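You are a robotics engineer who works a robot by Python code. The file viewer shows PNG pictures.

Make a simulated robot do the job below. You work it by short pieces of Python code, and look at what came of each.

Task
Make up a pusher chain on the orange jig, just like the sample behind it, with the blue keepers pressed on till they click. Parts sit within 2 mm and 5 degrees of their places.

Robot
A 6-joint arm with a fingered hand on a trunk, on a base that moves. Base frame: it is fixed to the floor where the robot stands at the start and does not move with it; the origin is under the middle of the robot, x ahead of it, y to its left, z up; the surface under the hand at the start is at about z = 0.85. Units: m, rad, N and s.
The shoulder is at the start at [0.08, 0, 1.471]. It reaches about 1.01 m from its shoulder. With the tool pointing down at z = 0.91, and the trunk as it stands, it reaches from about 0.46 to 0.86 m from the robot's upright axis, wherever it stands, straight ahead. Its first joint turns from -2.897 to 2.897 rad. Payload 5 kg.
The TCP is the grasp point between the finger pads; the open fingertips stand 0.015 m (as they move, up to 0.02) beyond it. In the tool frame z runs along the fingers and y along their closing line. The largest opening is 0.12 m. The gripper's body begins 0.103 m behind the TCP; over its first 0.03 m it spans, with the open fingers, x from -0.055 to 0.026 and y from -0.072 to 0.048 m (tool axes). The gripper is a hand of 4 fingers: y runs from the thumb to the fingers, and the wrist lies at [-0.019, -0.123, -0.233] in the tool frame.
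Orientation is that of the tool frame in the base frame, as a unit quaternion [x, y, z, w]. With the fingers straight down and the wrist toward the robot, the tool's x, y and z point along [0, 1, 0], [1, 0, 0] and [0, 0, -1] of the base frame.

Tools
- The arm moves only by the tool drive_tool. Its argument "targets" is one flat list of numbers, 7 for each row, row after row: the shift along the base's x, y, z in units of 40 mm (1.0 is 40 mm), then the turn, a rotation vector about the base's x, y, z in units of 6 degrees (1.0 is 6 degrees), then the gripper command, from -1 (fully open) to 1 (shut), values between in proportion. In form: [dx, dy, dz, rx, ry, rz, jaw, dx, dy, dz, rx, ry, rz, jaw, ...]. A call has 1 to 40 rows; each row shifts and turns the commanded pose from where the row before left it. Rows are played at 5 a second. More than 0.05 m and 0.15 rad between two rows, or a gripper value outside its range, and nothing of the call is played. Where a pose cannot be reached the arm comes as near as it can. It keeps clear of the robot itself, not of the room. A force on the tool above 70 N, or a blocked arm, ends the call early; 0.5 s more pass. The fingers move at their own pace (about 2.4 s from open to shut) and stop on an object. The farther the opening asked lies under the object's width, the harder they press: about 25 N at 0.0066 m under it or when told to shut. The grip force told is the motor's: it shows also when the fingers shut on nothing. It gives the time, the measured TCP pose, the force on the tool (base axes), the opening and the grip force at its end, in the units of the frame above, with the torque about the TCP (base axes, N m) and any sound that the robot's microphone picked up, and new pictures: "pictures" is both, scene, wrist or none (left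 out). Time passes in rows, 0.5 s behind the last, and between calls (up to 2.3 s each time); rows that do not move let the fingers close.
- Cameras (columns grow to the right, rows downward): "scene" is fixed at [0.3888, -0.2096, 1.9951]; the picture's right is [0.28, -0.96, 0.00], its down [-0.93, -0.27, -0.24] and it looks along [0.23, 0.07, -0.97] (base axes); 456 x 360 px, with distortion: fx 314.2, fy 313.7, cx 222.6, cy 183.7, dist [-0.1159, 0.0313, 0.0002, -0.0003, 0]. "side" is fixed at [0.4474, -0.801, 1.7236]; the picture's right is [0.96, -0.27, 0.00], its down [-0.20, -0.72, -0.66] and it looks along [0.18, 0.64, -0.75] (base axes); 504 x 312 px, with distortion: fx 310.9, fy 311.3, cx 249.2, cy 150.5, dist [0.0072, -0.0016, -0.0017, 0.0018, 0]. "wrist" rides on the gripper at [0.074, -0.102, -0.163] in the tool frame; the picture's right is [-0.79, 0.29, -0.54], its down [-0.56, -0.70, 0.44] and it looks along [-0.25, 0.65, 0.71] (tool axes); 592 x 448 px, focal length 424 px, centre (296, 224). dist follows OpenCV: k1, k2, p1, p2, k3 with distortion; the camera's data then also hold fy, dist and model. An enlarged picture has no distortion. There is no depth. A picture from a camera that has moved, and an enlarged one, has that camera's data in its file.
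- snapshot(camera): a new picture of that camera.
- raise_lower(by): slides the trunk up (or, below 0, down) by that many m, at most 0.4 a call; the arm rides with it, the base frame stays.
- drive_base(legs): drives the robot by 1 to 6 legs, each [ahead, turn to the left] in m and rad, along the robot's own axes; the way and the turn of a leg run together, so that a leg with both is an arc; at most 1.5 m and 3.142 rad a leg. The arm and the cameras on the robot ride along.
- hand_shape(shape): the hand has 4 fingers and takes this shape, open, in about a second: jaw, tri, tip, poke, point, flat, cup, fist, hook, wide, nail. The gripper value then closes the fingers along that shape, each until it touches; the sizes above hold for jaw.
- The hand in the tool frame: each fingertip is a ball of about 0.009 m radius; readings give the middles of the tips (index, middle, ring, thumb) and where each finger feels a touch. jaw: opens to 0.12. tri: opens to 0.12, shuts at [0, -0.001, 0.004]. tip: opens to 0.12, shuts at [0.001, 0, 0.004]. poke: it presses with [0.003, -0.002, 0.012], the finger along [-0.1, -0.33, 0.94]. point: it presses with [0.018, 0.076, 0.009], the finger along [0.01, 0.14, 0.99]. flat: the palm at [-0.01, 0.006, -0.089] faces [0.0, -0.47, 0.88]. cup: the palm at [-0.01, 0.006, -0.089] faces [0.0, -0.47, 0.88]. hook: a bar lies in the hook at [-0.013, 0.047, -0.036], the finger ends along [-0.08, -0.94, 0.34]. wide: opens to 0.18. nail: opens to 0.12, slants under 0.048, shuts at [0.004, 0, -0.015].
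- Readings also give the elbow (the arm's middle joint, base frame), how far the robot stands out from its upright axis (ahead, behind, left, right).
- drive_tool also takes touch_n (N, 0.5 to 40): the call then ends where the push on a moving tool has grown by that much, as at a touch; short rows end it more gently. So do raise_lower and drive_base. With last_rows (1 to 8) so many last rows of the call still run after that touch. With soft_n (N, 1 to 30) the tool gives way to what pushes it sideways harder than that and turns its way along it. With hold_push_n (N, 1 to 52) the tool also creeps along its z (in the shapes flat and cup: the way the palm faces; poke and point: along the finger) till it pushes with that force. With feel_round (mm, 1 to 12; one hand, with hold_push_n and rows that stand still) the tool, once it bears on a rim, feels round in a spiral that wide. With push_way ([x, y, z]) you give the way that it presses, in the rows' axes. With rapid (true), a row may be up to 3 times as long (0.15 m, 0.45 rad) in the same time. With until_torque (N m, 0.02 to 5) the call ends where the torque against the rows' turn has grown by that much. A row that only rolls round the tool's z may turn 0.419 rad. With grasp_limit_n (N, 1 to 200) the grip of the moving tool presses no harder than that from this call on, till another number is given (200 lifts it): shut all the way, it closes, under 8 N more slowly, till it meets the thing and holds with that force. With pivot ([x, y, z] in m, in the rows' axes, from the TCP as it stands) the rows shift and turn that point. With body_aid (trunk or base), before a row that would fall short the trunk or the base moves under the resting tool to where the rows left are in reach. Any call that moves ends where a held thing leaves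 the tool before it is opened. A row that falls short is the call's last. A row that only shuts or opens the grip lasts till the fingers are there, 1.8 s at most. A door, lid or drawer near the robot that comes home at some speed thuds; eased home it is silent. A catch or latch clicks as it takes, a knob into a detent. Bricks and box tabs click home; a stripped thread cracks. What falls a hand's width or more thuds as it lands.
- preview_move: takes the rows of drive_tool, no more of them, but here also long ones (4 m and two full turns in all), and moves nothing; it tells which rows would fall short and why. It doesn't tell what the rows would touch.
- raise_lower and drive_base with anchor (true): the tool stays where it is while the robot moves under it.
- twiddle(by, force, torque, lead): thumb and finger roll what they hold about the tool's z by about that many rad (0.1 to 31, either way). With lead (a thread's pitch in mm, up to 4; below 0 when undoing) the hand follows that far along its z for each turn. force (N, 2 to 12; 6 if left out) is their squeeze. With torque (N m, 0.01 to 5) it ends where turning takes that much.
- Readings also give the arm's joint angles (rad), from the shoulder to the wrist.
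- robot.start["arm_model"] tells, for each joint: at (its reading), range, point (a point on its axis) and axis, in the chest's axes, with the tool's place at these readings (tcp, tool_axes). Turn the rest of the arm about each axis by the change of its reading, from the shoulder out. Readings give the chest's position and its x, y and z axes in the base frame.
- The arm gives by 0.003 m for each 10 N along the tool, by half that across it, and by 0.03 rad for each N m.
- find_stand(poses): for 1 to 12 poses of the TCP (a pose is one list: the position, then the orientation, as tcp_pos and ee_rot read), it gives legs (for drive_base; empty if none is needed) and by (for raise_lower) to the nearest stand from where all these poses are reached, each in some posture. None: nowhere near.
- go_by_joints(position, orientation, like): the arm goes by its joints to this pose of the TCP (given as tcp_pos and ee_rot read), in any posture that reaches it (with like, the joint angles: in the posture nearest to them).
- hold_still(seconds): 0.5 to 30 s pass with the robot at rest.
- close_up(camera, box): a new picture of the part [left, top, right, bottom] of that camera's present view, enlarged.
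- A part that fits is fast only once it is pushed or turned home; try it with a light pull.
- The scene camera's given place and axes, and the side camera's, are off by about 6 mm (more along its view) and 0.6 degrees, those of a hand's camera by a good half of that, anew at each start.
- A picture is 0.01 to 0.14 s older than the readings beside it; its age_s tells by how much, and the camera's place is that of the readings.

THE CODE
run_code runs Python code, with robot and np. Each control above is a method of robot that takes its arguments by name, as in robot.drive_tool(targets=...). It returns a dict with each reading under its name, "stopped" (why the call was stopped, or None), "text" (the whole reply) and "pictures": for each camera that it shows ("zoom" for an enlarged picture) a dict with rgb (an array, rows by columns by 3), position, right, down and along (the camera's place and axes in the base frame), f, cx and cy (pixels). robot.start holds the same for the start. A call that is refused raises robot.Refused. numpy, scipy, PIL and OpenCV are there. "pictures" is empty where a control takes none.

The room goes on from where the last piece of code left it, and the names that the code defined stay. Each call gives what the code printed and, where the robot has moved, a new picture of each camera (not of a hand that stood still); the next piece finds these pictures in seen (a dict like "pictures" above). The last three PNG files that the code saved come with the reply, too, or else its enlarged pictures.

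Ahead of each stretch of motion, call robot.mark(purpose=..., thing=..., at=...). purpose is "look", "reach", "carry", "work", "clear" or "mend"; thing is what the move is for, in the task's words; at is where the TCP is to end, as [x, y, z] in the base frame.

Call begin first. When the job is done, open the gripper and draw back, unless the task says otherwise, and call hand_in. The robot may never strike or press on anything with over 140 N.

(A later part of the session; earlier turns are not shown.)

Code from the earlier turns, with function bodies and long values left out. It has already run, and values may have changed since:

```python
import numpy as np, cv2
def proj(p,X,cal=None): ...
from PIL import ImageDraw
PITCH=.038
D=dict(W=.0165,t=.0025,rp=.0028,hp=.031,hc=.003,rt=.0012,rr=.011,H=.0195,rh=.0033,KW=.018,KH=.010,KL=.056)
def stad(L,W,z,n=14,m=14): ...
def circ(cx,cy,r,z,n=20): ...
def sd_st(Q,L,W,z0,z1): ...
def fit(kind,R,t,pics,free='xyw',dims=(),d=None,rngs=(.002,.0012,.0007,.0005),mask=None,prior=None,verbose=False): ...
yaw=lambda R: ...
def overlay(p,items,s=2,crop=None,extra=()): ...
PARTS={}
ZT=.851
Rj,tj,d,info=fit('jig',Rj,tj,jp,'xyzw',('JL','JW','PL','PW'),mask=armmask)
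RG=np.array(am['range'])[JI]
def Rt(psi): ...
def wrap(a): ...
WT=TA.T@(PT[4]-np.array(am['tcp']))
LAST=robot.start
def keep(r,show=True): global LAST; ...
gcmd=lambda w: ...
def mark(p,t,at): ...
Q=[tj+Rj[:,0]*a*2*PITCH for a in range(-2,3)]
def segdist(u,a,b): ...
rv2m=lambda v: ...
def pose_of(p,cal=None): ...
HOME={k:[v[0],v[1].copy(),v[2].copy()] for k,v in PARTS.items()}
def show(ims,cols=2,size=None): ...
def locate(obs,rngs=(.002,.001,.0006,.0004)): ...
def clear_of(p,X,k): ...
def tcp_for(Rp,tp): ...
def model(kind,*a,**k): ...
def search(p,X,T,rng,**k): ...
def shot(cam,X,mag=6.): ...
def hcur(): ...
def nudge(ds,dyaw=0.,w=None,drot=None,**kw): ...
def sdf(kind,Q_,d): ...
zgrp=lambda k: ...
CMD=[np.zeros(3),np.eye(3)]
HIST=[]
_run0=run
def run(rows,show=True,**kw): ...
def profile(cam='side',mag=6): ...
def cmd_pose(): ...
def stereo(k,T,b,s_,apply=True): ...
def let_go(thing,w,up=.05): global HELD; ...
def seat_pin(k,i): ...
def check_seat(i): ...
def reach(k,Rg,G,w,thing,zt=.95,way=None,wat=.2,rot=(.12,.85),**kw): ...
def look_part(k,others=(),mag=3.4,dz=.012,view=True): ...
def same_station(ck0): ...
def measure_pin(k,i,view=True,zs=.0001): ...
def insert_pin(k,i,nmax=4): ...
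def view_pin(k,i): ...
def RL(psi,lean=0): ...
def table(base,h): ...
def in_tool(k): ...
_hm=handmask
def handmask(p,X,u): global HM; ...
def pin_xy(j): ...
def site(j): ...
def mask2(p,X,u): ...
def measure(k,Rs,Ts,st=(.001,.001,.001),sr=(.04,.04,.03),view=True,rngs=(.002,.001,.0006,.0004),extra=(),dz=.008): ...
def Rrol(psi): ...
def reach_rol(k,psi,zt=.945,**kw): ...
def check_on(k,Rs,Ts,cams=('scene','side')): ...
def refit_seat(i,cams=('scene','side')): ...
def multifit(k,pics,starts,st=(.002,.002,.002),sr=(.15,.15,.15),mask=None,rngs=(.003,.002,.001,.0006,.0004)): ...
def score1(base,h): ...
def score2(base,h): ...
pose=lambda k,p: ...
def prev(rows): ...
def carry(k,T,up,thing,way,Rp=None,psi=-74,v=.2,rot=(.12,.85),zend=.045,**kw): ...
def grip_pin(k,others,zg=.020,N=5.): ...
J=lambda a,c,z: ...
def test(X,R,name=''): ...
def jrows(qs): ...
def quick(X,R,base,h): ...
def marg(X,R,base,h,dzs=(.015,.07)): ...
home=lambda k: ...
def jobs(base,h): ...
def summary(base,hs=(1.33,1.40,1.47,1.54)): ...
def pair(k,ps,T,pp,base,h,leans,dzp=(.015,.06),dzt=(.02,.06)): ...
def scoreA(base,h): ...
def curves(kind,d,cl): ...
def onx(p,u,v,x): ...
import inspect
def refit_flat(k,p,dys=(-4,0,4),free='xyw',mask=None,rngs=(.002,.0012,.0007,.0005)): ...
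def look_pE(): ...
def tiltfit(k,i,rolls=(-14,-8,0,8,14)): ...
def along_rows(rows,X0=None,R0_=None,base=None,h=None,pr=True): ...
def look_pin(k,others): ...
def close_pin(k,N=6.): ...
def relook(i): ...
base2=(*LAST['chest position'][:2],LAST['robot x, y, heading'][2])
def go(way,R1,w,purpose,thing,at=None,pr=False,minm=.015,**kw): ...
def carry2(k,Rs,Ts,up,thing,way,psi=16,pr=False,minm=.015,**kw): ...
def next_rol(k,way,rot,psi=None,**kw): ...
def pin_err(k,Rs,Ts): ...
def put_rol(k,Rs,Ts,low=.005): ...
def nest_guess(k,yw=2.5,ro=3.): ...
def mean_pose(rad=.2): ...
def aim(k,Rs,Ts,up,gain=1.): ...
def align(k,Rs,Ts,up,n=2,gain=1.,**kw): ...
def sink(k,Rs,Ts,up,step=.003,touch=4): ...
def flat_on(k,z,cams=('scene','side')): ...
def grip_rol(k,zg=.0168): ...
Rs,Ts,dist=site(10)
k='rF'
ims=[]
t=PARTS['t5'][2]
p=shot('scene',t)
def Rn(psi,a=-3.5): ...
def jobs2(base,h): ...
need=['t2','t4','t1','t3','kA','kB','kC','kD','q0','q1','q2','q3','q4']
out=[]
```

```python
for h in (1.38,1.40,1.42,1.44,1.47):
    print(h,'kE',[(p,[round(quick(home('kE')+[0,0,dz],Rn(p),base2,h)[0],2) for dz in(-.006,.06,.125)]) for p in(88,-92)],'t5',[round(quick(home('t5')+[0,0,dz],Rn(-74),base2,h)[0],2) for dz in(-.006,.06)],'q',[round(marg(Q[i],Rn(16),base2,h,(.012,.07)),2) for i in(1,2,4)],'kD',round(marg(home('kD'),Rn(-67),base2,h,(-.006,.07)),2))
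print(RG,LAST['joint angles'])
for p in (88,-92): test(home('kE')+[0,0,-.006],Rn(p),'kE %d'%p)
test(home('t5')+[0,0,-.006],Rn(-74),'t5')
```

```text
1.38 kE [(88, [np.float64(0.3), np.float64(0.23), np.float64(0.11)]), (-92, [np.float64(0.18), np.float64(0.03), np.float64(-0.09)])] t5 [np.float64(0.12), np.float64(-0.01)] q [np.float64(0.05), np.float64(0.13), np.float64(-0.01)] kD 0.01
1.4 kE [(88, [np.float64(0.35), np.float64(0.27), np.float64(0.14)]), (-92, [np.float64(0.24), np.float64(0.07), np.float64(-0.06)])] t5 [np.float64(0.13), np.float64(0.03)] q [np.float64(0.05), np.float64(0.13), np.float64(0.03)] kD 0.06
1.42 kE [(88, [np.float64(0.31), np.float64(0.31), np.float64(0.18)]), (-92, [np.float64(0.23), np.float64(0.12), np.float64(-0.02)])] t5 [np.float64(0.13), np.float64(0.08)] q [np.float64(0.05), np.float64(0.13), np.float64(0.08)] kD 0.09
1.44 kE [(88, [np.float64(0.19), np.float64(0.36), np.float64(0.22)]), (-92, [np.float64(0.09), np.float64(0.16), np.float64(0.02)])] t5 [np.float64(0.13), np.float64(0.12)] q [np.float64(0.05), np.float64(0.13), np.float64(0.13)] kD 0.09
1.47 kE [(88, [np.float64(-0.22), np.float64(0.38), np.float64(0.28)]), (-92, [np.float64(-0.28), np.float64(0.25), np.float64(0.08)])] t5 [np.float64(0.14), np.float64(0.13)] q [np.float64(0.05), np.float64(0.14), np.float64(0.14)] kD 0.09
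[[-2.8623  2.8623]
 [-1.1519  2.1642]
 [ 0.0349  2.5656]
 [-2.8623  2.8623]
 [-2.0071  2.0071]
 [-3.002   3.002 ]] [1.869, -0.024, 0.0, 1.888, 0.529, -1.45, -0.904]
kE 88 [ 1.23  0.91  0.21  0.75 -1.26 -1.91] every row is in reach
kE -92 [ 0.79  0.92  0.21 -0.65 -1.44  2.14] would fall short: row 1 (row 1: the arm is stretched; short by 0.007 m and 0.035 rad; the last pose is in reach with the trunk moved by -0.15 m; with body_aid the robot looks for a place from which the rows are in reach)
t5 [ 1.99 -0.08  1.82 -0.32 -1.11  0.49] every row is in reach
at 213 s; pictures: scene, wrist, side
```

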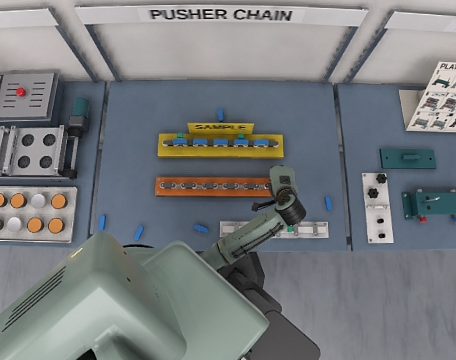

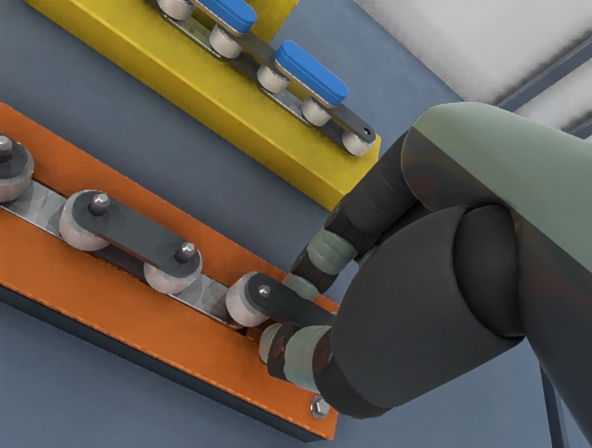

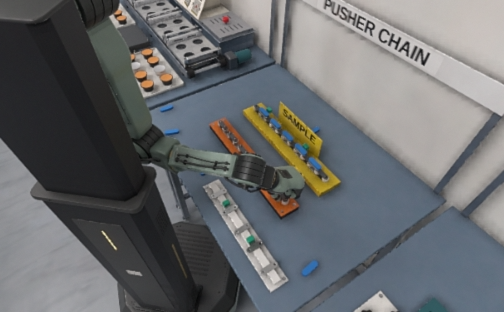

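```python
let_go('roller link',.031)
PARTS['rF'][1:]=Rs.copy(),Ts.copy()
X0,R0_=cmd_pose()
go([X0+[0,0,.035],X0+Rj@[.02,-.008,.06]],None,None,'clear','roller link',vend=None,blend=.02)
k='t5';_,R,t=PARTS[k];Rg=Rn(wrap(yaw(R)-90),-2);G=t+[0,0,.016]-Rg@[.004,-.002,-.006]
mark('reach','top plate',G-[0,0,.016])
keep(robot.hand_shape(shape='nail'));GW=.12;HIST.append((LAST['clock'],CMD[0].copy(),CMD[1].copy(),None))
go([np.r_[G[:2],.945],G],Rg,.028,'reach','top plate',at=G-[0,0,.016],rot=(0,.72),blend=.035)
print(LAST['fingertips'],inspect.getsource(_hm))
pw=shot('wrist',t,3.2);s_=shot('side',t+[0,0,.01])
show([overlay(pw,[PARTS[k]],1.5),overlay(s_,[PARTS[k]],4,(t+[0,0,.02],.07))])
```

```text
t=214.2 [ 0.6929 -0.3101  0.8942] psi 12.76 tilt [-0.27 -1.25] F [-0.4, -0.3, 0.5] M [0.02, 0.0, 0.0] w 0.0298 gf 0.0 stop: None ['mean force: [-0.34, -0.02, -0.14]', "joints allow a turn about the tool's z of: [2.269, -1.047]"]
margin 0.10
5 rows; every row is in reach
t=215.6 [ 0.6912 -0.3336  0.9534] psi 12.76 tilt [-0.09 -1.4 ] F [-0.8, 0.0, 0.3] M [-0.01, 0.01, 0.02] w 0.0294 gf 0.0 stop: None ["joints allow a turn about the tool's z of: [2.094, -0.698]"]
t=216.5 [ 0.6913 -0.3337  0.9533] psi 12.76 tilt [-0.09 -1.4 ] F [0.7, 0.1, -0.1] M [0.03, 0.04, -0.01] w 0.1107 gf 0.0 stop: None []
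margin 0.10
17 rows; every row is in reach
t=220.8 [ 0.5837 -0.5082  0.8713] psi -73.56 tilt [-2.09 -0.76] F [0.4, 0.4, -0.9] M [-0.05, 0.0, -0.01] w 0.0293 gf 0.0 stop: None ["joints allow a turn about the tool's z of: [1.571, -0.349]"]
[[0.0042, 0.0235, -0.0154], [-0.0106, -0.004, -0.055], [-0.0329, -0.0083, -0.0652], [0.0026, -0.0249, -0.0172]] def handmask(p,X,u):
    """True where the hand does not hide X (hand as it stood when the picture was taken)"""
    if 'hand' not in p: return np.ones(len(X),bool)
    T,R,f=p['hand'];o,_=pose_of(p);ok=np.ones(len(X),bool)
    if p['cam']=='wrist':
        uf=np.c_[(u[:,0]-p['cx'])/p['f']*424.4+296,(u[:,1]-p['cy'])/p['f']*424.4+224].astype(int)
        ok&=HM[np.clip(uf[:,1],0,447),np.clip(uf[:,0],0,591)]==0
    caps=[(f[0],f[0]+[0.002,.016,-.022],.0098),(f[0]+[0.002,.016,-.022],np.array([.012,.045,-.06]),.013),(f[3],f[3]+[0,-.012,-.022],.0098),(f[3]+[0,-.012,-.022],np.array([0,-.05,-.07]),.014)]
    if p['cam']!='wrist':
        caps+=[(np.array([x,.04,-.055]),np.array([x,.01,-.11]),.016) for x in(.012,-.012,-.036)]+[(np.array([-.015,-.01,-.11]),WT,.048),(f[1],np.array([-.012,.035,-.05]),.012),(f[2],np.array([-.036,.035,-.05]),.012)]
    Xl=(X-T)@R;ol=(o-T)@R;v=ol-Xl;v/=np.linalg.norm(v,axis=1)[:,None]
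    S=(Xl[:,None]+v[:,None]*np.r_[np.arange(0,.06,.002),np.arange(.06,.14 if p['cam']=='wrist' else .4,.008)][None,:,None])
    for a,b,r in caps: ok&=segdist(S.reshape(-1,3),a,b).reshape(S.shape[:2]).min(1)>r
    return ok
at 221 s; pictures: scene, wrist, side, v097.png
```

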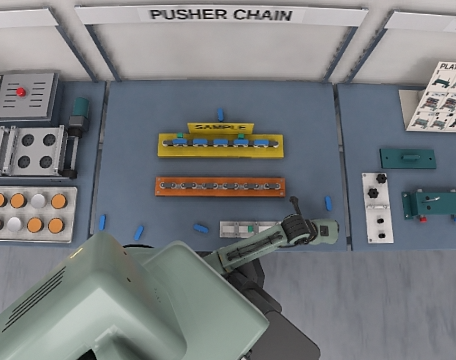

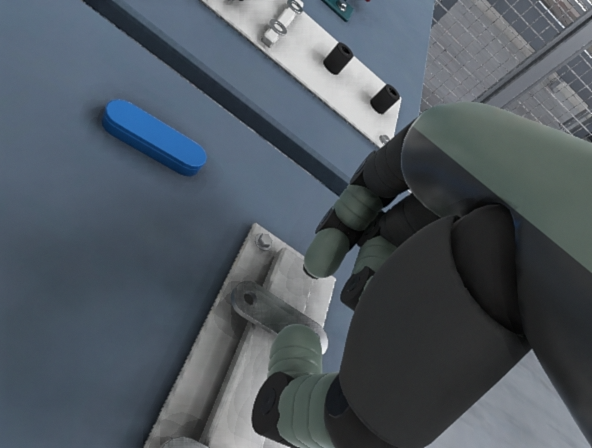

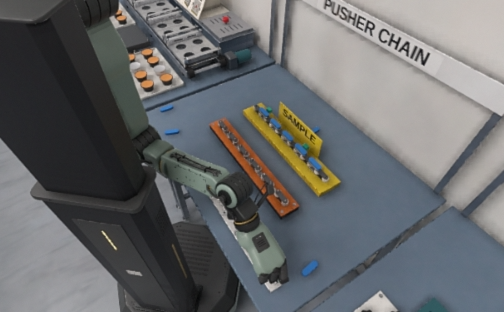

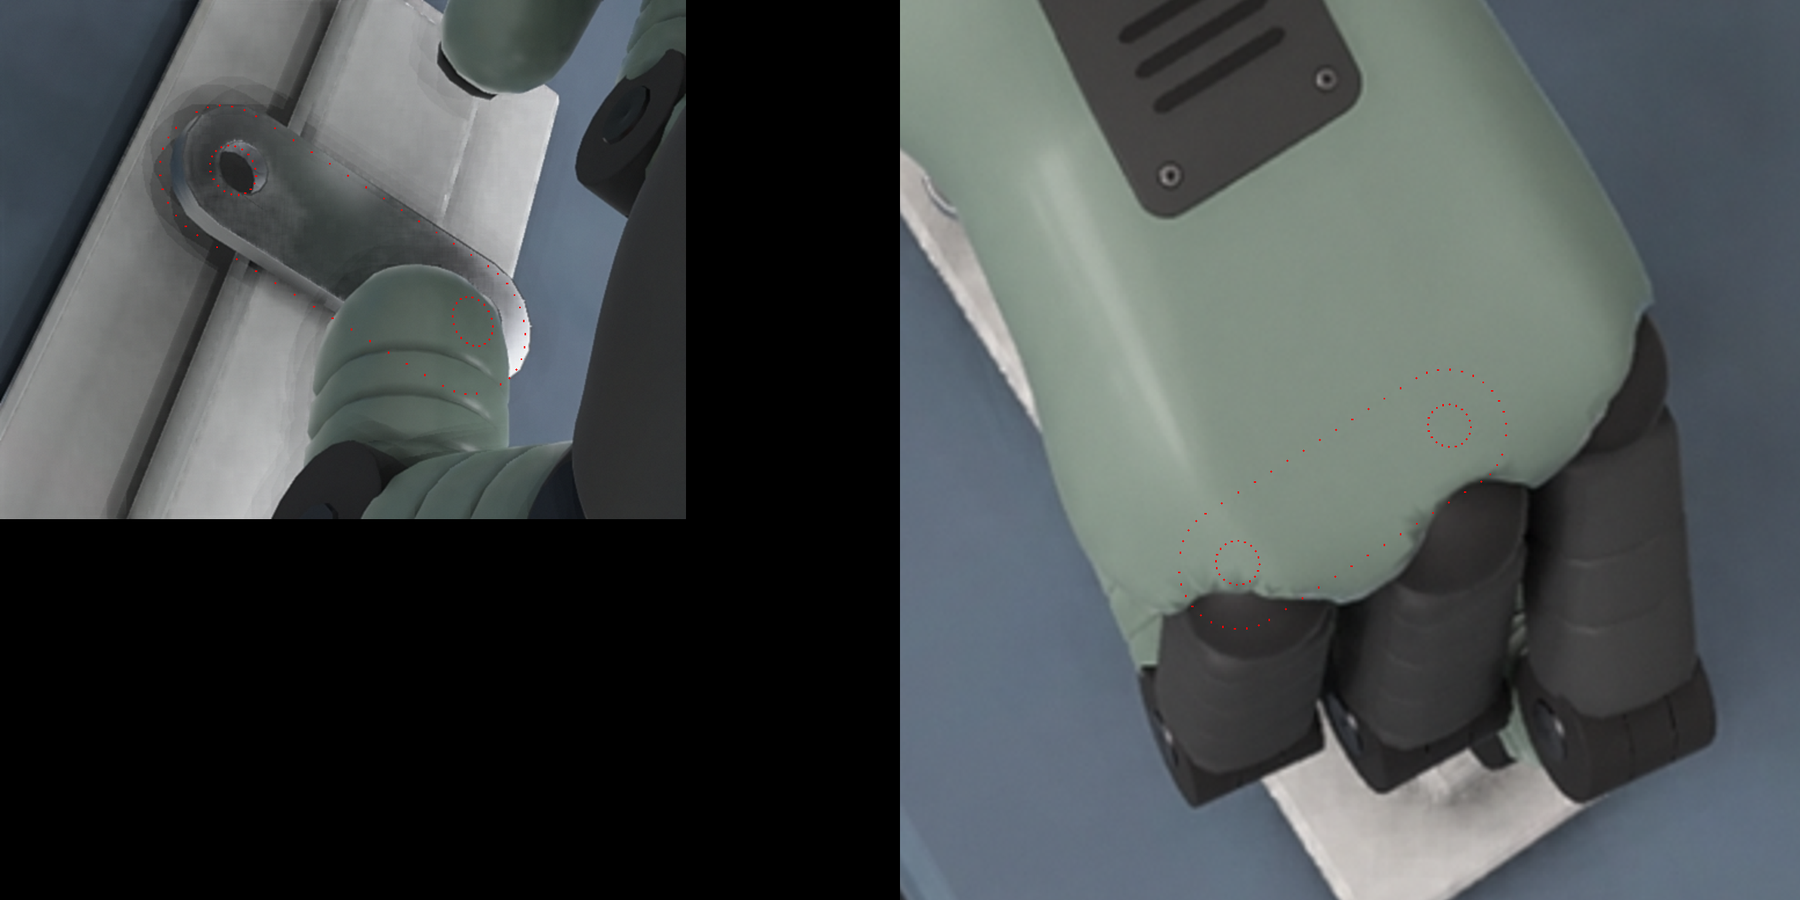

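```python
import cv2
_hm_tip=_hm;mask2_tip=mask2
HMN=np.zeros((448,592),np.uint8)
cv2.fillPoly(HMN,[np.array([(330,205),(343,183),(366,152),(398,132),(418,105),(470,97),(592,130),(592,448),(280,448),(249,430),(249,398),(266,370),(336,369),(342,330),(352,308),(337,299),(340,285),(350,270),(354,250),(335,235)],np.int32)],1)
def capmask(p,X,caps,far=.12):
    T,R,f=p['hand'];o,_=pose_of(p);ok=np.ones(len(X),bool)
    Xl=(X-T)@R;ol=(o-T)@R;v=ol-Xl;v/=np.linalg.norm(v,axis=1)[:,None]
    S=(Xl[:,None]+v[:,None]*np.r_[np.arange(0,.06,.002),np.arange(.06,far,.006)][None,:,None])
    for a,b,r in caps: ok&=segdist(S.reshape(-1,3),np.array(a),np.array(b)).reshape(S.shape[:2]).min(1)>r
    return ok
def nailcaps(f): return [(f[0],f[0]+[0.001,.026,-.008],.0098),(f[0]+[-.005,-.003,.008],f[0]+[.005,-.003,.008],.003),(f[3],f[3]+[0,-.03,-.004],.0108)]
def _hm(p,X,u):
    if 'hand' not in p: return np.ones(len(X),bool)
    T,R,f=p['hand']
    if f[0][2]>-.008: return _hm_tip(p,X,u)
    caps=nailcaps(f)
    if p['cam']=='wrist':
        uf=np.c_[(u[:,0]-p['cx'])/p['f']*424.4+296,(u[:,1]-p['cy'])/p['f']*424.4+224].astype(int)
        return (HMN[np.clip(uf[:,1],0,447),np.clip(uf[:,0],0,591)]==0)&capmask(p,X,caps)
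    caps+=[([-.012,0,-.044],[-.012,.03,-.04],.011),(f[1],[-.012,0,-.044],.010),(f[2],[-.034,0,-.05],.010),([-.034,0,-.05],[-.035,.028,-.044],.011),(f[3]+[0,-.03,-.004],[0,-.05,-.07],.013)]
    caps+=[([x,.04,-.045],[x,.02,-.10],.012) for x in(.008,-.014,-.036)]+[([-.015,-.01,-.115],WT,.04)]
    return capmask(p,X,caps,.4)
def mask2(p,X,u): return _hm(p,X,u) if p['hand'][2][0][2]<-.008 else mask2_tip(p,X,u)
k='t5';t=PARTS[k][2];pw=shot('wrist',t,3.2);pk=shot('wrist',PARTS['kD'][2]+[0,0,.005],3.5)
print(locate([(pw,k),(pk,'kD')],(.004,.002,.001,.0006,.0004)));refit_flat(k,[pw],dys=(-2,0,2));print(in_tool(k),hcur()[0])
pf=shot('wrist',hcur()[0],1.01);X,Rh=hcur();f=np.array(LAST['fingertips'])
g=np.array([X+Rh@[x,y,0.] for x in np.arange(-.05,.06,.003) for y in np.arange(-.06,.07,.003)]);u=proj(pf,g);ok=handmask(pf,g,u)
im=overlay(pf,[],1.6);dr=ImageDraw.Draw(im)
for a,o_ in zip(u*1.6,ok): dr.ellipse([a[0]-1,a[1]-1,a[0]+1,a[1]+1],fill=(255,255,0) if o_ else (255,0,0))
show([overlay(pw,[PARTS[k]],1.5,extra=[X+Rh@f[0],X+Rh@f[3]]),overlay(pk,[PARTS['kD']],1.5),im])
```

```text
(array([0.59, 1.4 , 0.26, 0.06, 0.34, 1.23]), 96, 0.71)
scores [40, 40, 41, 40, 40] moved [-0.08 -0.04  0.  ] 0.17
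(array([ 0.0033, -0.003 ,  0.0085]), np.float64(0.2444373064541594)) [ 0.5841 -0.506   0.8719]
at 221 s; pictures: v098.png
```

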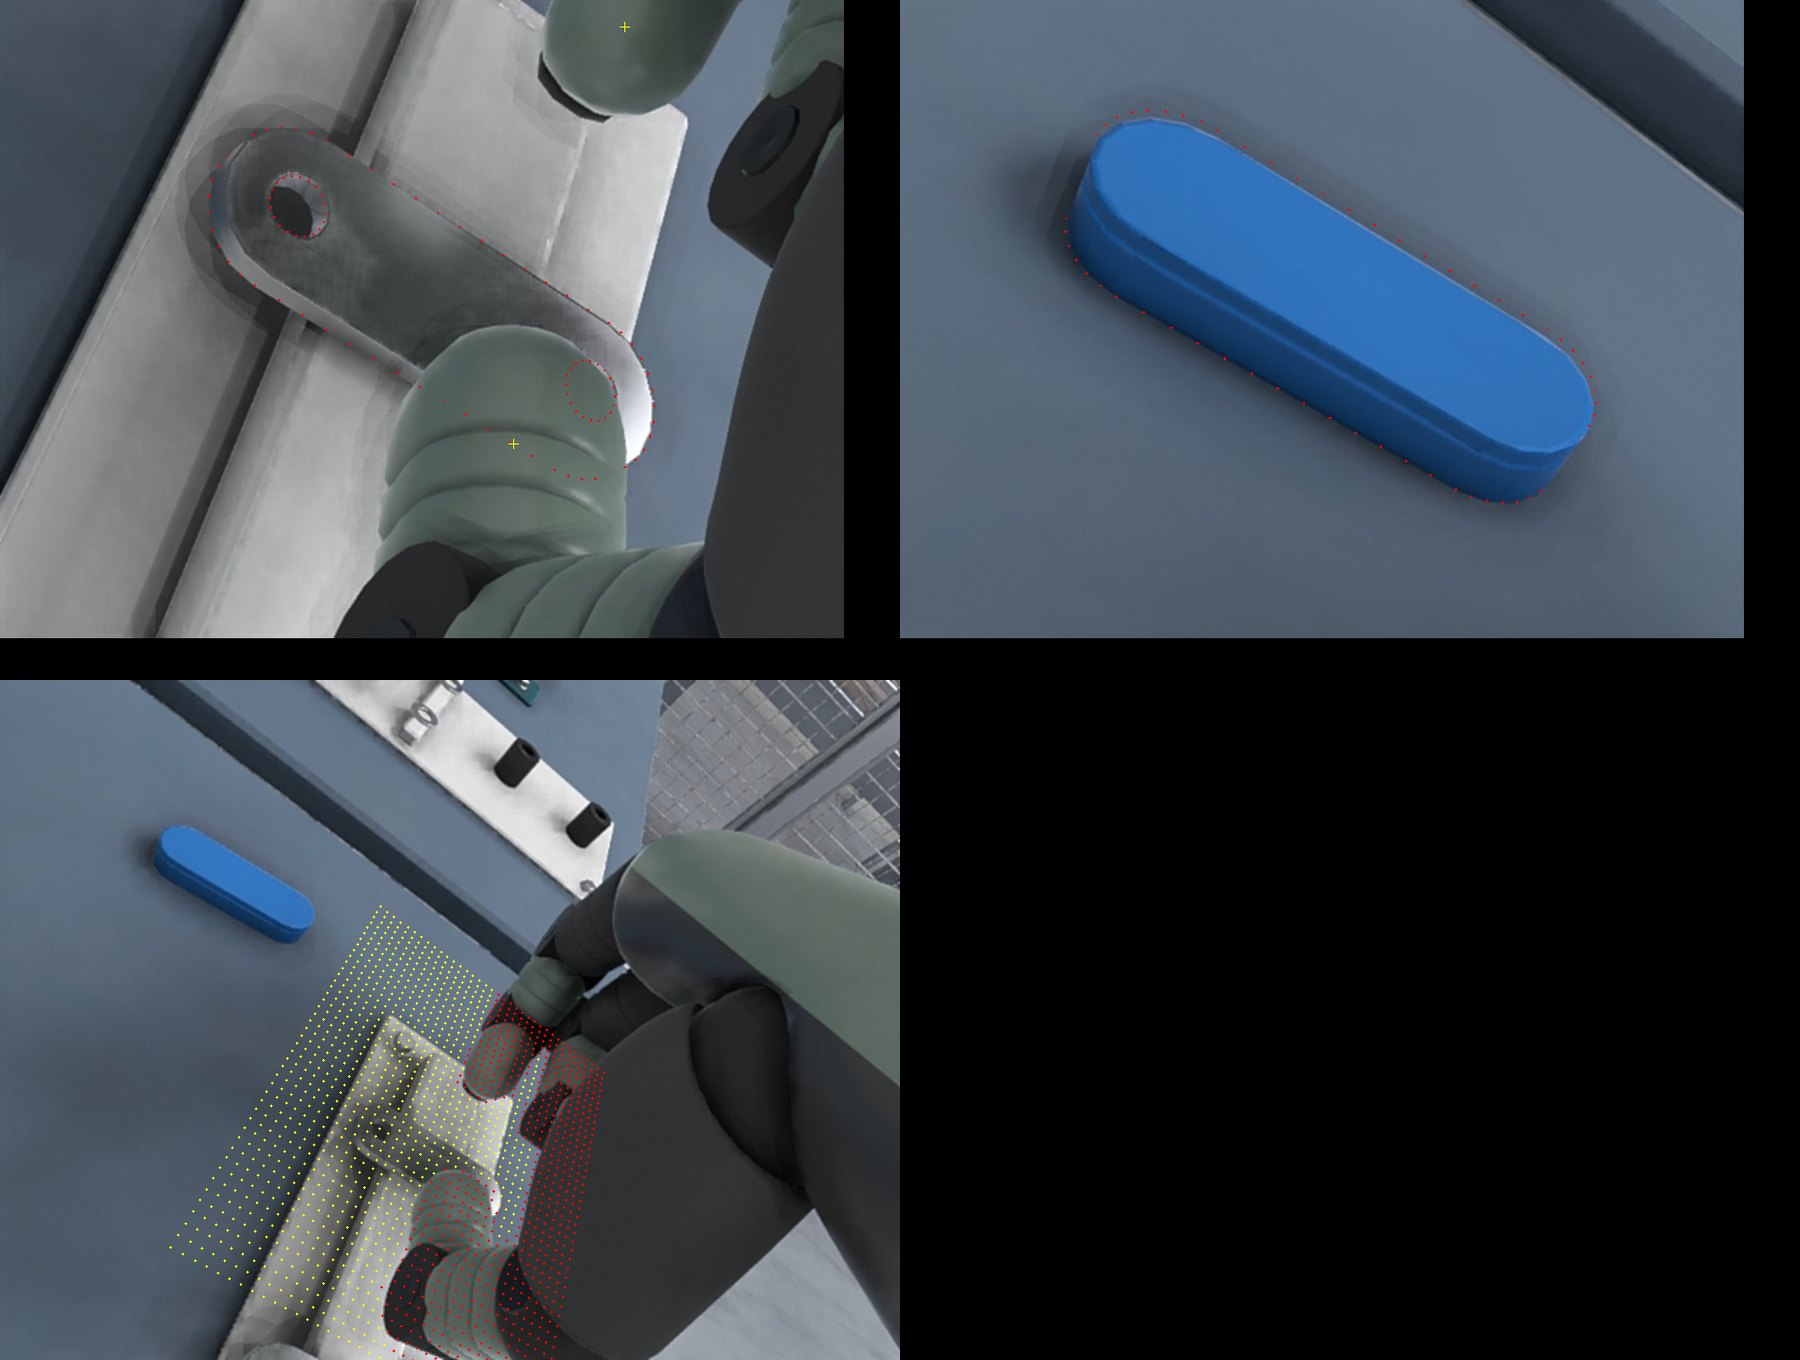

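```python
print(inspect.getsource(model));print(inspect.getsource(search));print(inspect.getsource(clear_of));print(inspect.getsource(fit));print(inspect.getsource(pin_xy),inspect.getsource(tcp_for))
pw2=shot('wrist',PARTS['t5'][2]+PARTS['t5'][1]@[.017,0,.002],6);pk2=shot('wrist',PARTS['kD'][2]+PARTS['kD'][1]@[.015,0,.005],6)
show([overlay(pw2,[PARTS['t5']],1.5),overlay(pk2,[PARTS['kD']],1.5)])
```

```text
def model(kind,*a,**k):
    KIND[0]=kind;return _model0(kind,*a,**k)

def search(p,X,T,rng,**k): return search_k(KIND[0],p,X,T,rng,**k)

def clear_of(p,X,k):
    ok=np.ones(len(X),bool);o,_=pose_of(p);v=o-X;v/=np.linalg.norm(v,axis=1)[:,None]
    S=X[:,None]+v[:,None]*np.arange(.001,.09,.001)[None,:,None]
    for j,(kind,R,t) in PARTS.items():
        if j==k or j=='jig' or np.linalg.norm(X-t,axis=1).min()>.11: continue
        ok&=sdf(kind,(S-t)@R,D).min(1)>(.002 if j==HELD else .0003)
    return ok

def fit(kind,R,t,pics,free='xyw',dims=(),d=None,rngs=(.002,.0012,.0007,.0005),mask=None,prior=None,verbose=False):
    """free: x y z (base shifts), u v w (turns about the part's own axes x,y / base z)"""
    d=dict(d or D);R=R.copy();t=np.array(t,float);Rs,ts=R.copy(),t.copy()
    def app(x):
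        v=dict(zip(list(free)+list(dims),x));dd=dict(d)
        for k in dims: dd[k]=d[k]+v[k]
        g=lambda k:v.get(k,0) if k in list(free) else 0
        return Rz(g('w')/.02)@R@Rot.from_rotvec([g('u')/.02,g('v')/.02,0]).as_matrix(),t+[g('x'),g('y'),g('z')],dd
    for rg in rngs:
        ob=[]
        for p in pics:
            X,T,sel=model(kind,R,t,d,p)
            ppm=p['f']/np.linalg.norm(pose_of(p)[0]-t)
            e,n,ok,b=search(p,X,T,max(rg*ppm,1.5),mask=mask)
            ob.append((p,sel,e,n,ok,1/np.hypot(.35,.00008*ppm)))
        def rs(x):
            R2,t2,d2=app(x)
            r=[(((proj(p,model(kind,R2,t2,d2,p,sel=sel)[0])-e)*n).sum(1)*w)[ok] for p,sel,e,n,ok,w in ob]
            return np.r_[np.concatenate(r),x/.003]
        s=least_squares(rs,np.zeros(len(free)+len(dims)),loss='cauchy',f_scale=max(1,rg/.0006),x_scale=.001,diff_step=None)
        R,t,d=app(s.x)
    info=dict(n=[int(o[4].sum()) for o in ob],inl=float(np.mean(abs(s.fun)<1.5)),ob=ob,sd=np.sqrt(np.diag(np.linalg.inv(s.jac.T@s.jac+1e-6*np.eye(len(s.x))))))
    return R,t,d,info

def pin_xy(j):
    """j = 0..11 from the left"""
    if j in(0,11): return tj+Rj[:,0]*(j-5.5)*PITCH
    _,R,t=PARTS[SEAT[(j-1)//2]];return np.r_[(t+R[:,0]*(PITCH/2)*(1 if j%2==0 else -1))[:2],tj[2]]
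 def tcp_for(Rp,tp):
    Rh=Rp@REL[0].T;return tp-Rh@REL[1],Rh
at 221 s; pictures: v099.png
```

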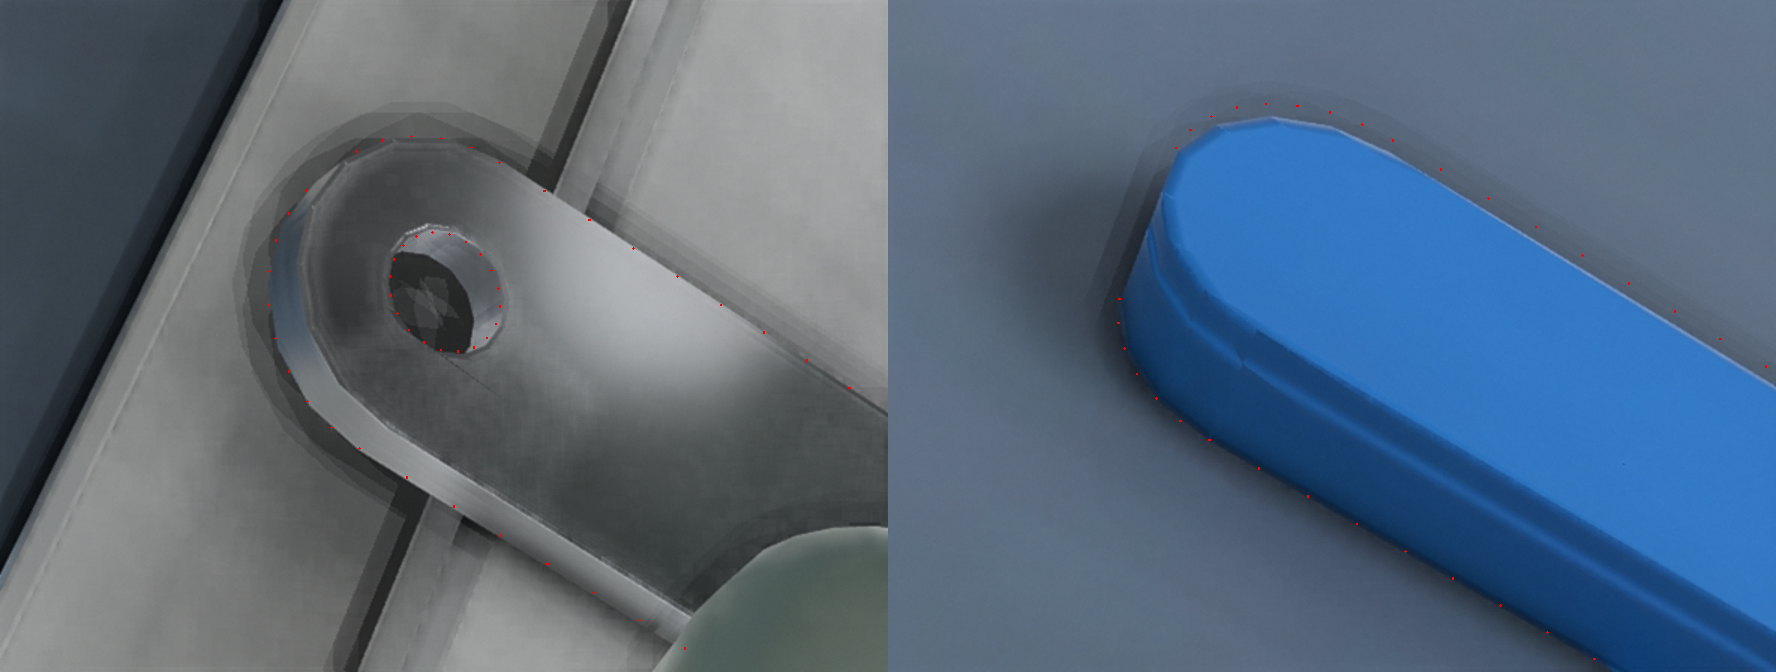

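```python
_c4=curves;_sdf1=sdf
D.update(KB=.008,ci=.0005,KH=.0105,KL=.055,KW=.017,rht=.0033)
def curves(kind,d,cl):
    if kind=='keep':
        return [(*stad(d['KL'],d['KW'],0),'near'),(*stad(d['KL']-2*d['ci'],d['KW']-2*d['ci'],d['KH']),'all')]
    if kind=='top':
        L=PITCH+d['W'];return [(*stad(L-.0003,d['W']-.0003,d['t']),'all' if np.linalg.norm(cl)<.5 else 'far'),(*stad(L,d['W'],0),'near')]+[(*circ(s,0,d['rht'],d['t'],20),'all') for s in(PITCH/2,-PITCH/2)]
    return _c4(kind,d,cl)
def sdf(kind,Q_,d):
    if kind=='keep': return np.minimum(sd_st(Q_,d['KL']-.0002,d['KW']-.0002,0,d['KB']),sd_st(Q_,d['KL']-2*d['ci']-.0002,d['KW']-2*d['ci']-.0002,0,d['KH']-.0001))
    if kind=='top': return sd_st(Q_,PITCH+d['W']-.0005,d['W']-.0005,0,d['t']-.0001)
    return _sdf1(kind,Q_,d)
k='kD';t=PARTS[k][2];t[2]=ZT
pk=shot('wrist',t+[0,0,.005],4.5);ps=[pk,shot('side',t),shot('scene',t)]
for it in range(2):
    R,t,d,info=fit('keep',PARTS[k][1],PARTS[k][2],ps,'xyw',dims=('KL','KW','KH','ci'),rngs=(.001,.0006,.0004,.0003));PARTS[k][1:]=R,t
    for a in('KL','KW','KH','ci'): D[a]=float(d[a])
    print({a:round(D[a]*1e3,2) for a in('KL','KW','KH','ci')},info['n'],info['inl'],t,yaw(R))
pw=shot('wrist',PARTS['t5'][2],3.6)
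R,t,d,info=fit('top',*PARTS['t5'][1:],[pw],'xyw',dims=('rht',),rngs=(.001,.0006,.0004,.0003),mask=handmask);D['rht']=float(d['rht']);PARTS['t5'][1:]=R,t;print(D['rht'],info['n'],info['inl'],in_tool('t5'))
show([overlay(pk,[PARTS[k]],1.5),overlay(ps[1],[PARTS[k]],5,(PARTS[k][2],.04)),overlay(ps[2],[PARTS[k]],5,(PARTS[k][2],.04)),overlay(pw,[PARTS['t5']],1.5)])
```

```text
{'KL': 54.46, 'KW': 17.15, 'KH': 9.35, 'ci': 0.0} [70, 73, 80] 0.908695652173913 [ 0.697  -0.5304  0.8505] 23.36557106995717
{'KL': 54.46, 'KW': 17.15, 'KH': 9.35, 'ci': 0.0} [70, 73, 80] 0.908695652173913 [ 0.697  -0.5304  0.8505] 23.365619049610466
0.0033162017802820963 [73] 0.7662337662337663 (array([ 0.0033, -0.0029,  0.0085]), np.float64(0.4258117778829842))
at 221 s; pictures: v100.png
```

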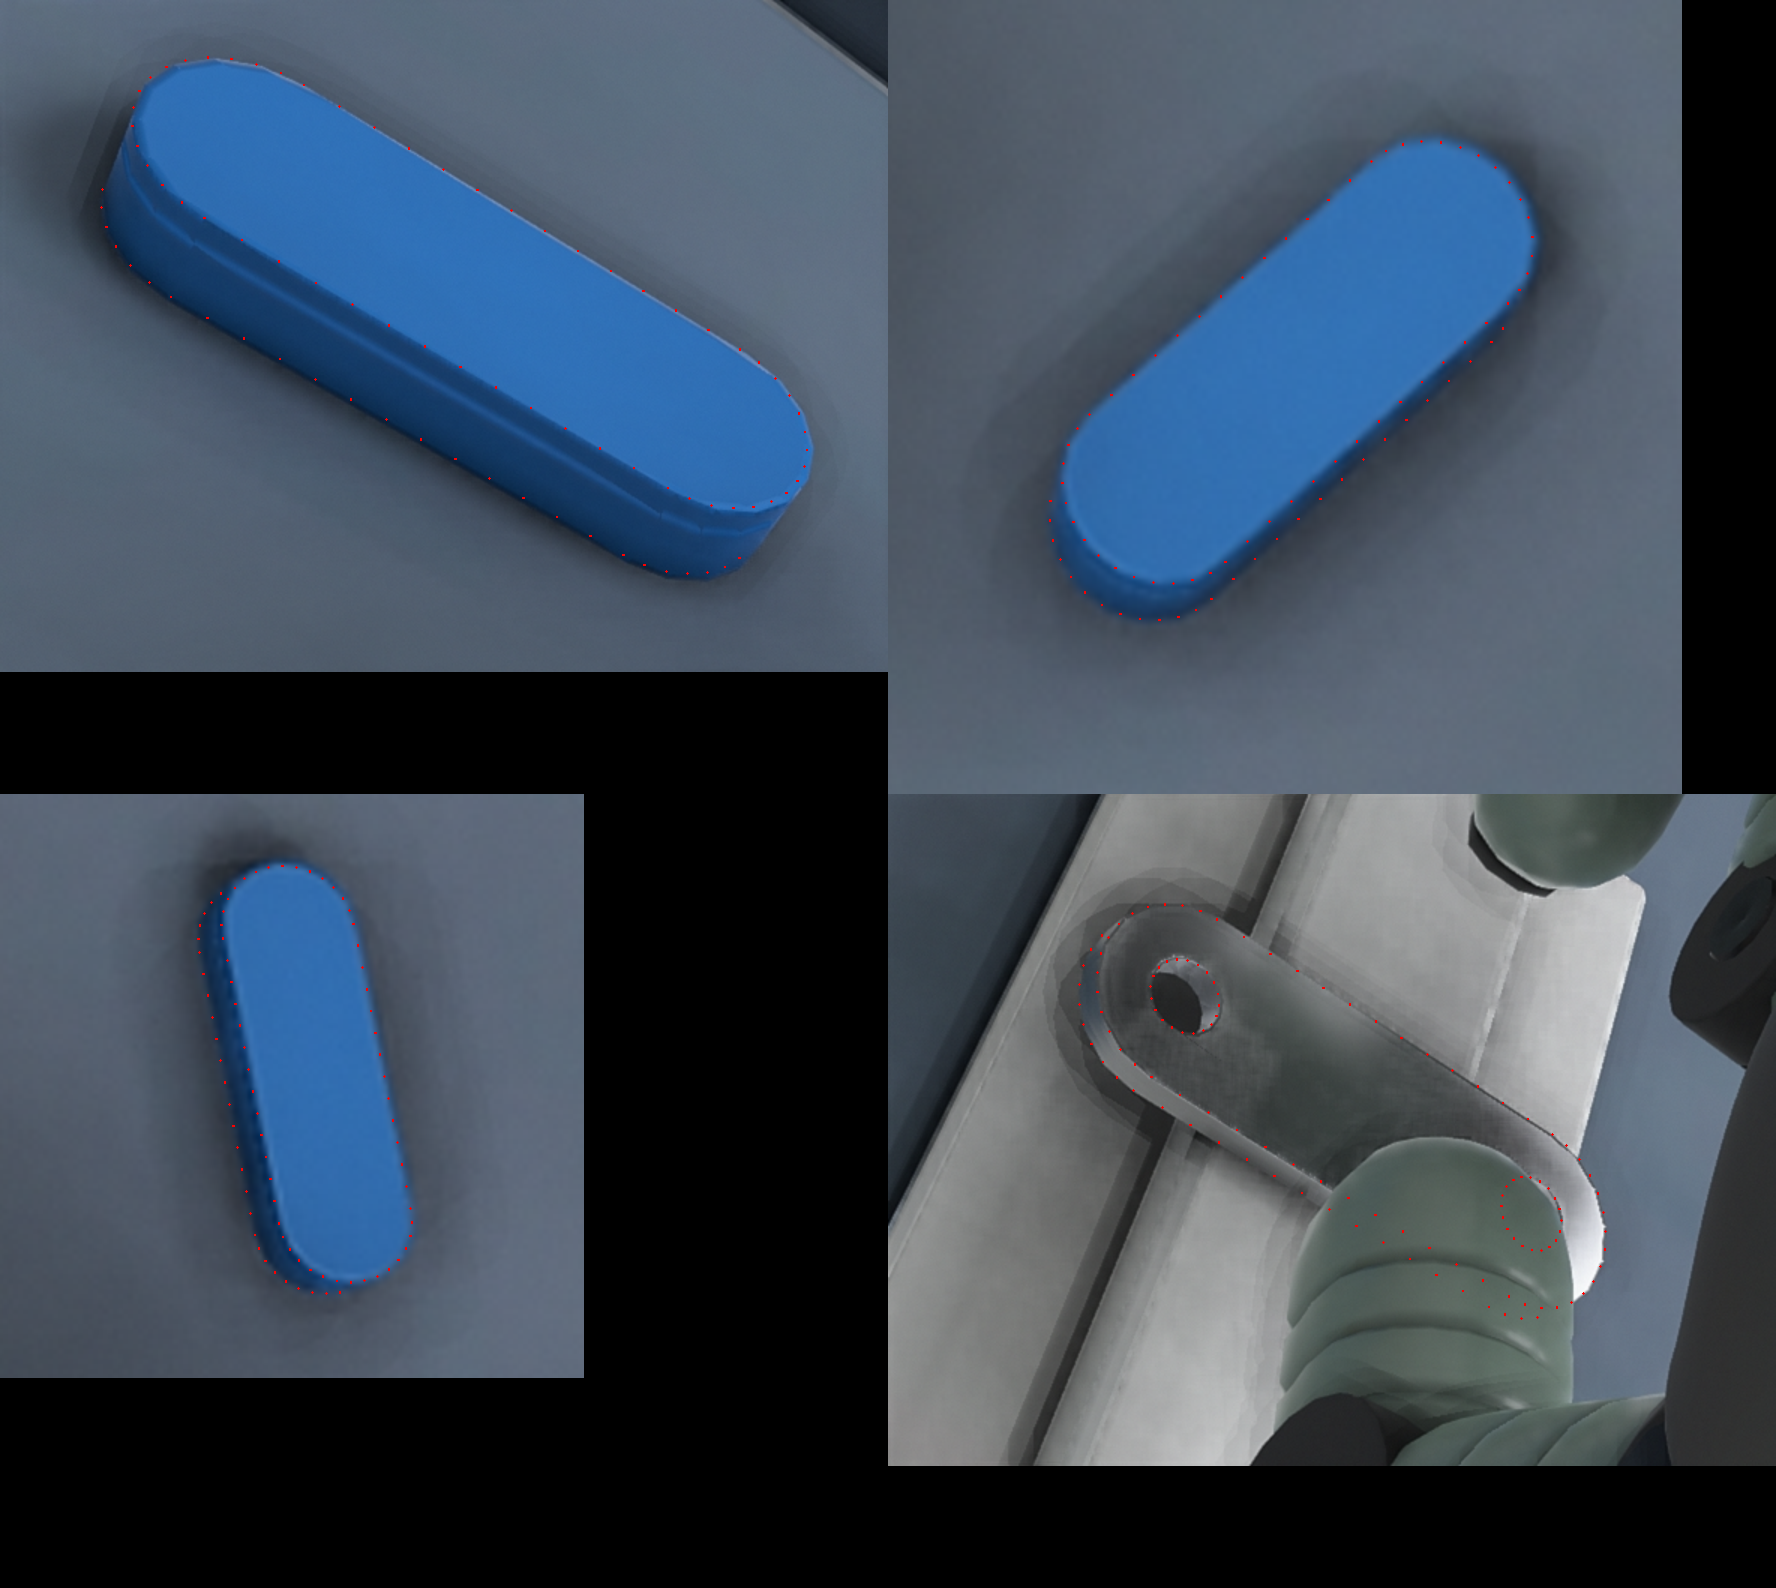

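```python
D.update(KL=.0547,KW=.0171,KH=.0094,ci=0.,KB=.009)
for kk in('kA','kB','kC','kE'): PARTS[kk][2][2]=ZT
def pushed(rows,**kw):
    """a call in which the tool creeps along z: keep the commanded height in step"""
    z0=cmd_pose()[0][2];r=_run0(rows,True,**kw)
    for w in np.array(rows,float): CMD[0]=CMD[0]+w[:3]*.04;CMD[1]=rv2m(w[3:6]*np.radians(6))@CMD[1];z0+=w[2]*.04
    F=r.get('mean force',r['contact_force'])[2];CMD[0]=CMD[0]+[0,0,hcur()[0][2]-F*.0003-z0]
    HIST.append((LAST['clock'],CMD[0].copy(),CMD[1].copy(),None));return r
def land(k,want=(.0036,-.0008),zn=-.0062,gap=.003):
    l,dy=in_tool(k);X,Rh=hcur();e=Rh@(l-[*want,zn]);e=X+e-mean_pose()[0]+[0,0,gap]
    nudge([e*[1,1,.45],e*[0,0,.35],e*[0,0,.2]],dy if abs(dy)>.5 else 0)
    r=pushed([[0,0,0,0,0,0,gcmd(GW)]]*3,hold_push_n=3);print(LAST['fingertips'])
k='t5';land(k)
pw=shot('wrist',PARTS[k][2],3.4);pk=shot('wrist',PARTS['kD'][2]+[0,0,.005],3.5)
print(locate([(pw,k),(pk,'kD')],(.003,.002,.001,.0006,.0004)));refit_flat(k,[pw],dys=(-2,0,2));print(in_tool(k),hcur()[0])
show([overlay(pw,[PARTS[k]],2)],1)
```

```text
t=221.7 [ 0.5828 -0.5048  0.8612] psi -73.57 tilt [-2.19 -0.89] F [0.0, -0.1, 0.1] M [-0.02, -0.02, 0.01] w 0.0293 gf 0.0 stop: None ["joints allow a turn about the tool's z of: [1.571, -0.349]"]
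t=222.7 [ 0.583  -0.5036  0.8572] psi -73.57 tilt [-2.19 -0.89] F [-0.2, -0.2, 0.1] M [-0.01, -0.01, 0.0] w 0.0293 gf 0.1 stop: None ['mean force: [-0.03, 0.39, -0.22]', "joints allow a turn about the tool's z of: [1.745, -0.349]"]
[[0.0042, 0.0235, -0.0154], [-0.0106, -0.004, -0.055], [-0.0329, -0.0083, -0.0652], [0.0026, -0.0249, -0.0172]]
(array([0.46, 0.93, 0.53, 0.58, 1.45, 2.77]), 188, 0.8)
scores [68, 68, 69, 68, 69] moved [0.06 0.02 0.  ] -0.22
(array([ 0.003 ,  0.0002, -0.0058]), np.float64(0.0707427259284259)) [ 0.5838 -0.5035  0.8574]
at 223 s; pictures: scene, wrist, side, v101.png
```

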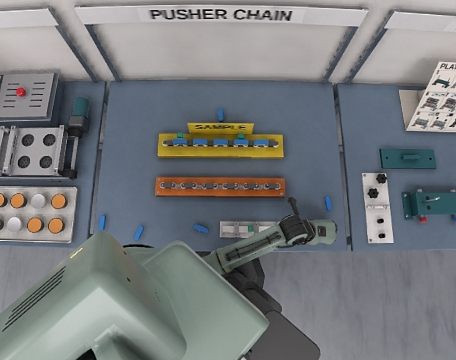

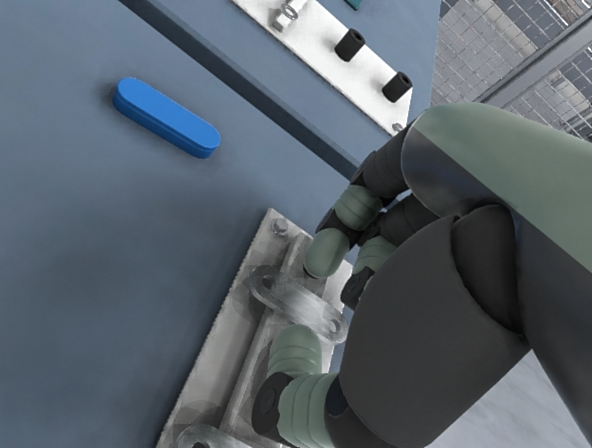

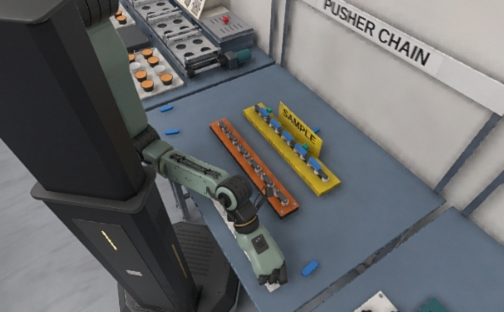

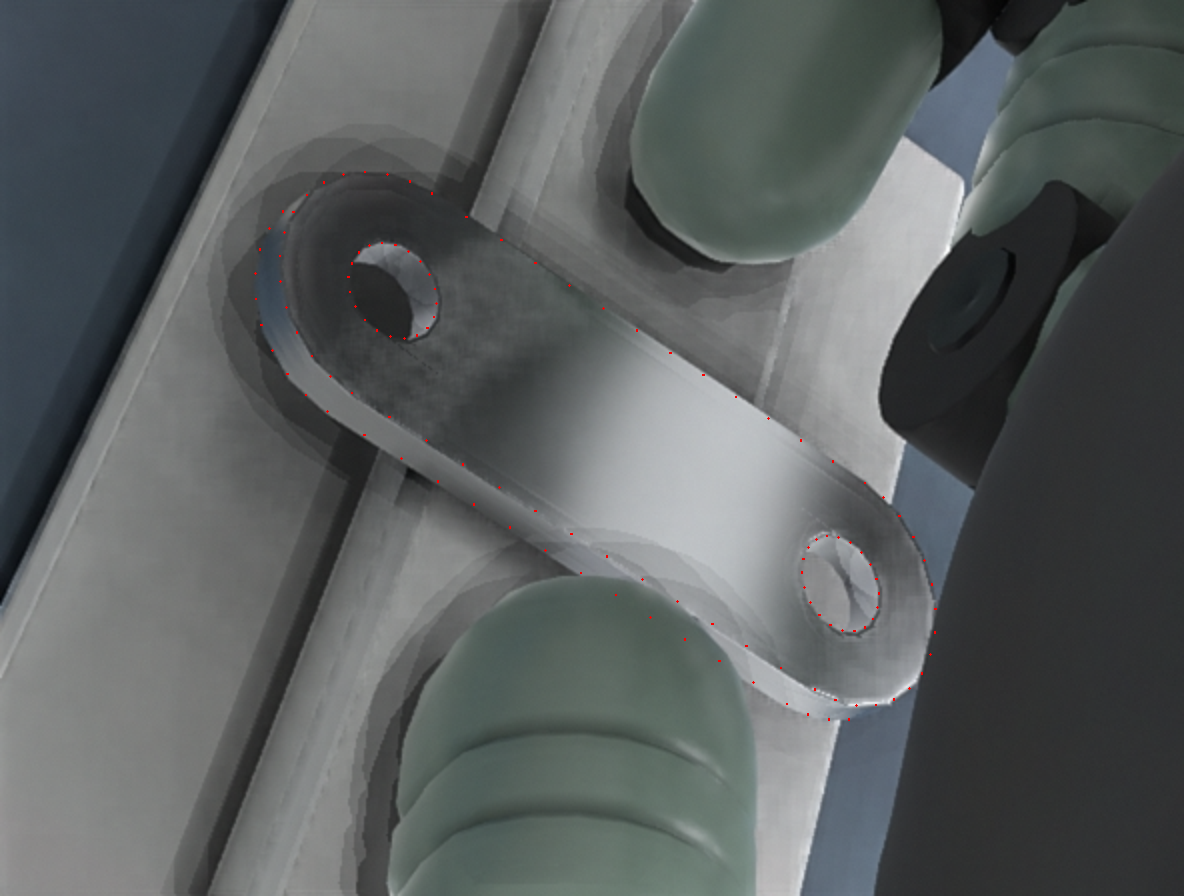

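```python
k='t5'
r=pushed([[0,0,0,0,0,0,gcmd(GW)]]*4,hold_push_n=3);print(LAST['fingertips'],in_tool(k))
if r['mean force'][2]>1.2 or r['contact_force'][2]>2:
    r=pushed([[0,0,0,0,0,0,1]],hold_push_n=3,grasp_limit_n=5);print(LAST['fingertips'],GW)
pw=shot('wrist',PARTS[k][2],3.4);pk=shot('wrist',PARTS['kD'][2]+[0,0,.005],3.5)
print(locate([(pk,'kD'),(shot('wrist',PARTS['t4'][2]+[0,0,.002],4),'t4')],(.002,.001,.0006,.0004)));print(in_tool(k),hcur()[0])
show([overlay(pw,[PARTS[k]],2)],1)
```

```text
t=223.8 [ 0.5838 -0.505   0.8572] psi -73.57 tilt [-2.19 -0.89] F [0.2, 1.6, 2.9] M [0.09, -0.02, 0.01] w 0.029 gf 0.0 stop: None ['mean force: [-0.25, 0.63, 2.16]', 'touch: [-, -, -, [0.0024, -0.0255, -0.0072]]', "joints allow a turn about the tool's z of: [1.745, -0.349]"]
[[0.0042, 0.0235, -0.0154], [-0.0106, -0.004, -0.055], [-0.0329, -0.0083, -0.0652], [0.0028, -0.0243, -0.0167]] (array([ 0.0037, -0.0007, -0.0069]), np.float64(0.2630769998959295))
t=225.1 [ 0.5837 -0.5054  0.8568] psi -73.57 tilt [-2.19 -0.89] F [0.2, -0.6, 2.5] M [0.02, -0.04, -0.02] w 0.0119 gf 5.4 stop: None ['touch: [[0.0029, 0.0063, -0.0076], -, -, [-0.0016, -0.0123, -0.007]]', "joints allow a turn about the tool's z of: [1.745, -0.349]"]
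[[0.005, 0.0124, -0.0155], [-0.0112, -0.0057, -0.0578], [-0.0329, -0.0086, -0.0662], [0.0023, -0.0192, -0.0174]] 0.0
(array([ 0.3 ,  0.73,  0.18, -0.06,  0.06,  0.78]), 104, 0.82)
(array([ 0.0034, -0.0004, -0.0071]), np.float64(0.22472331116381383)) [ 0.5836 -0.5042  0.8561]
at 225 s; pictures: scene, wrist, side, v102.png
```

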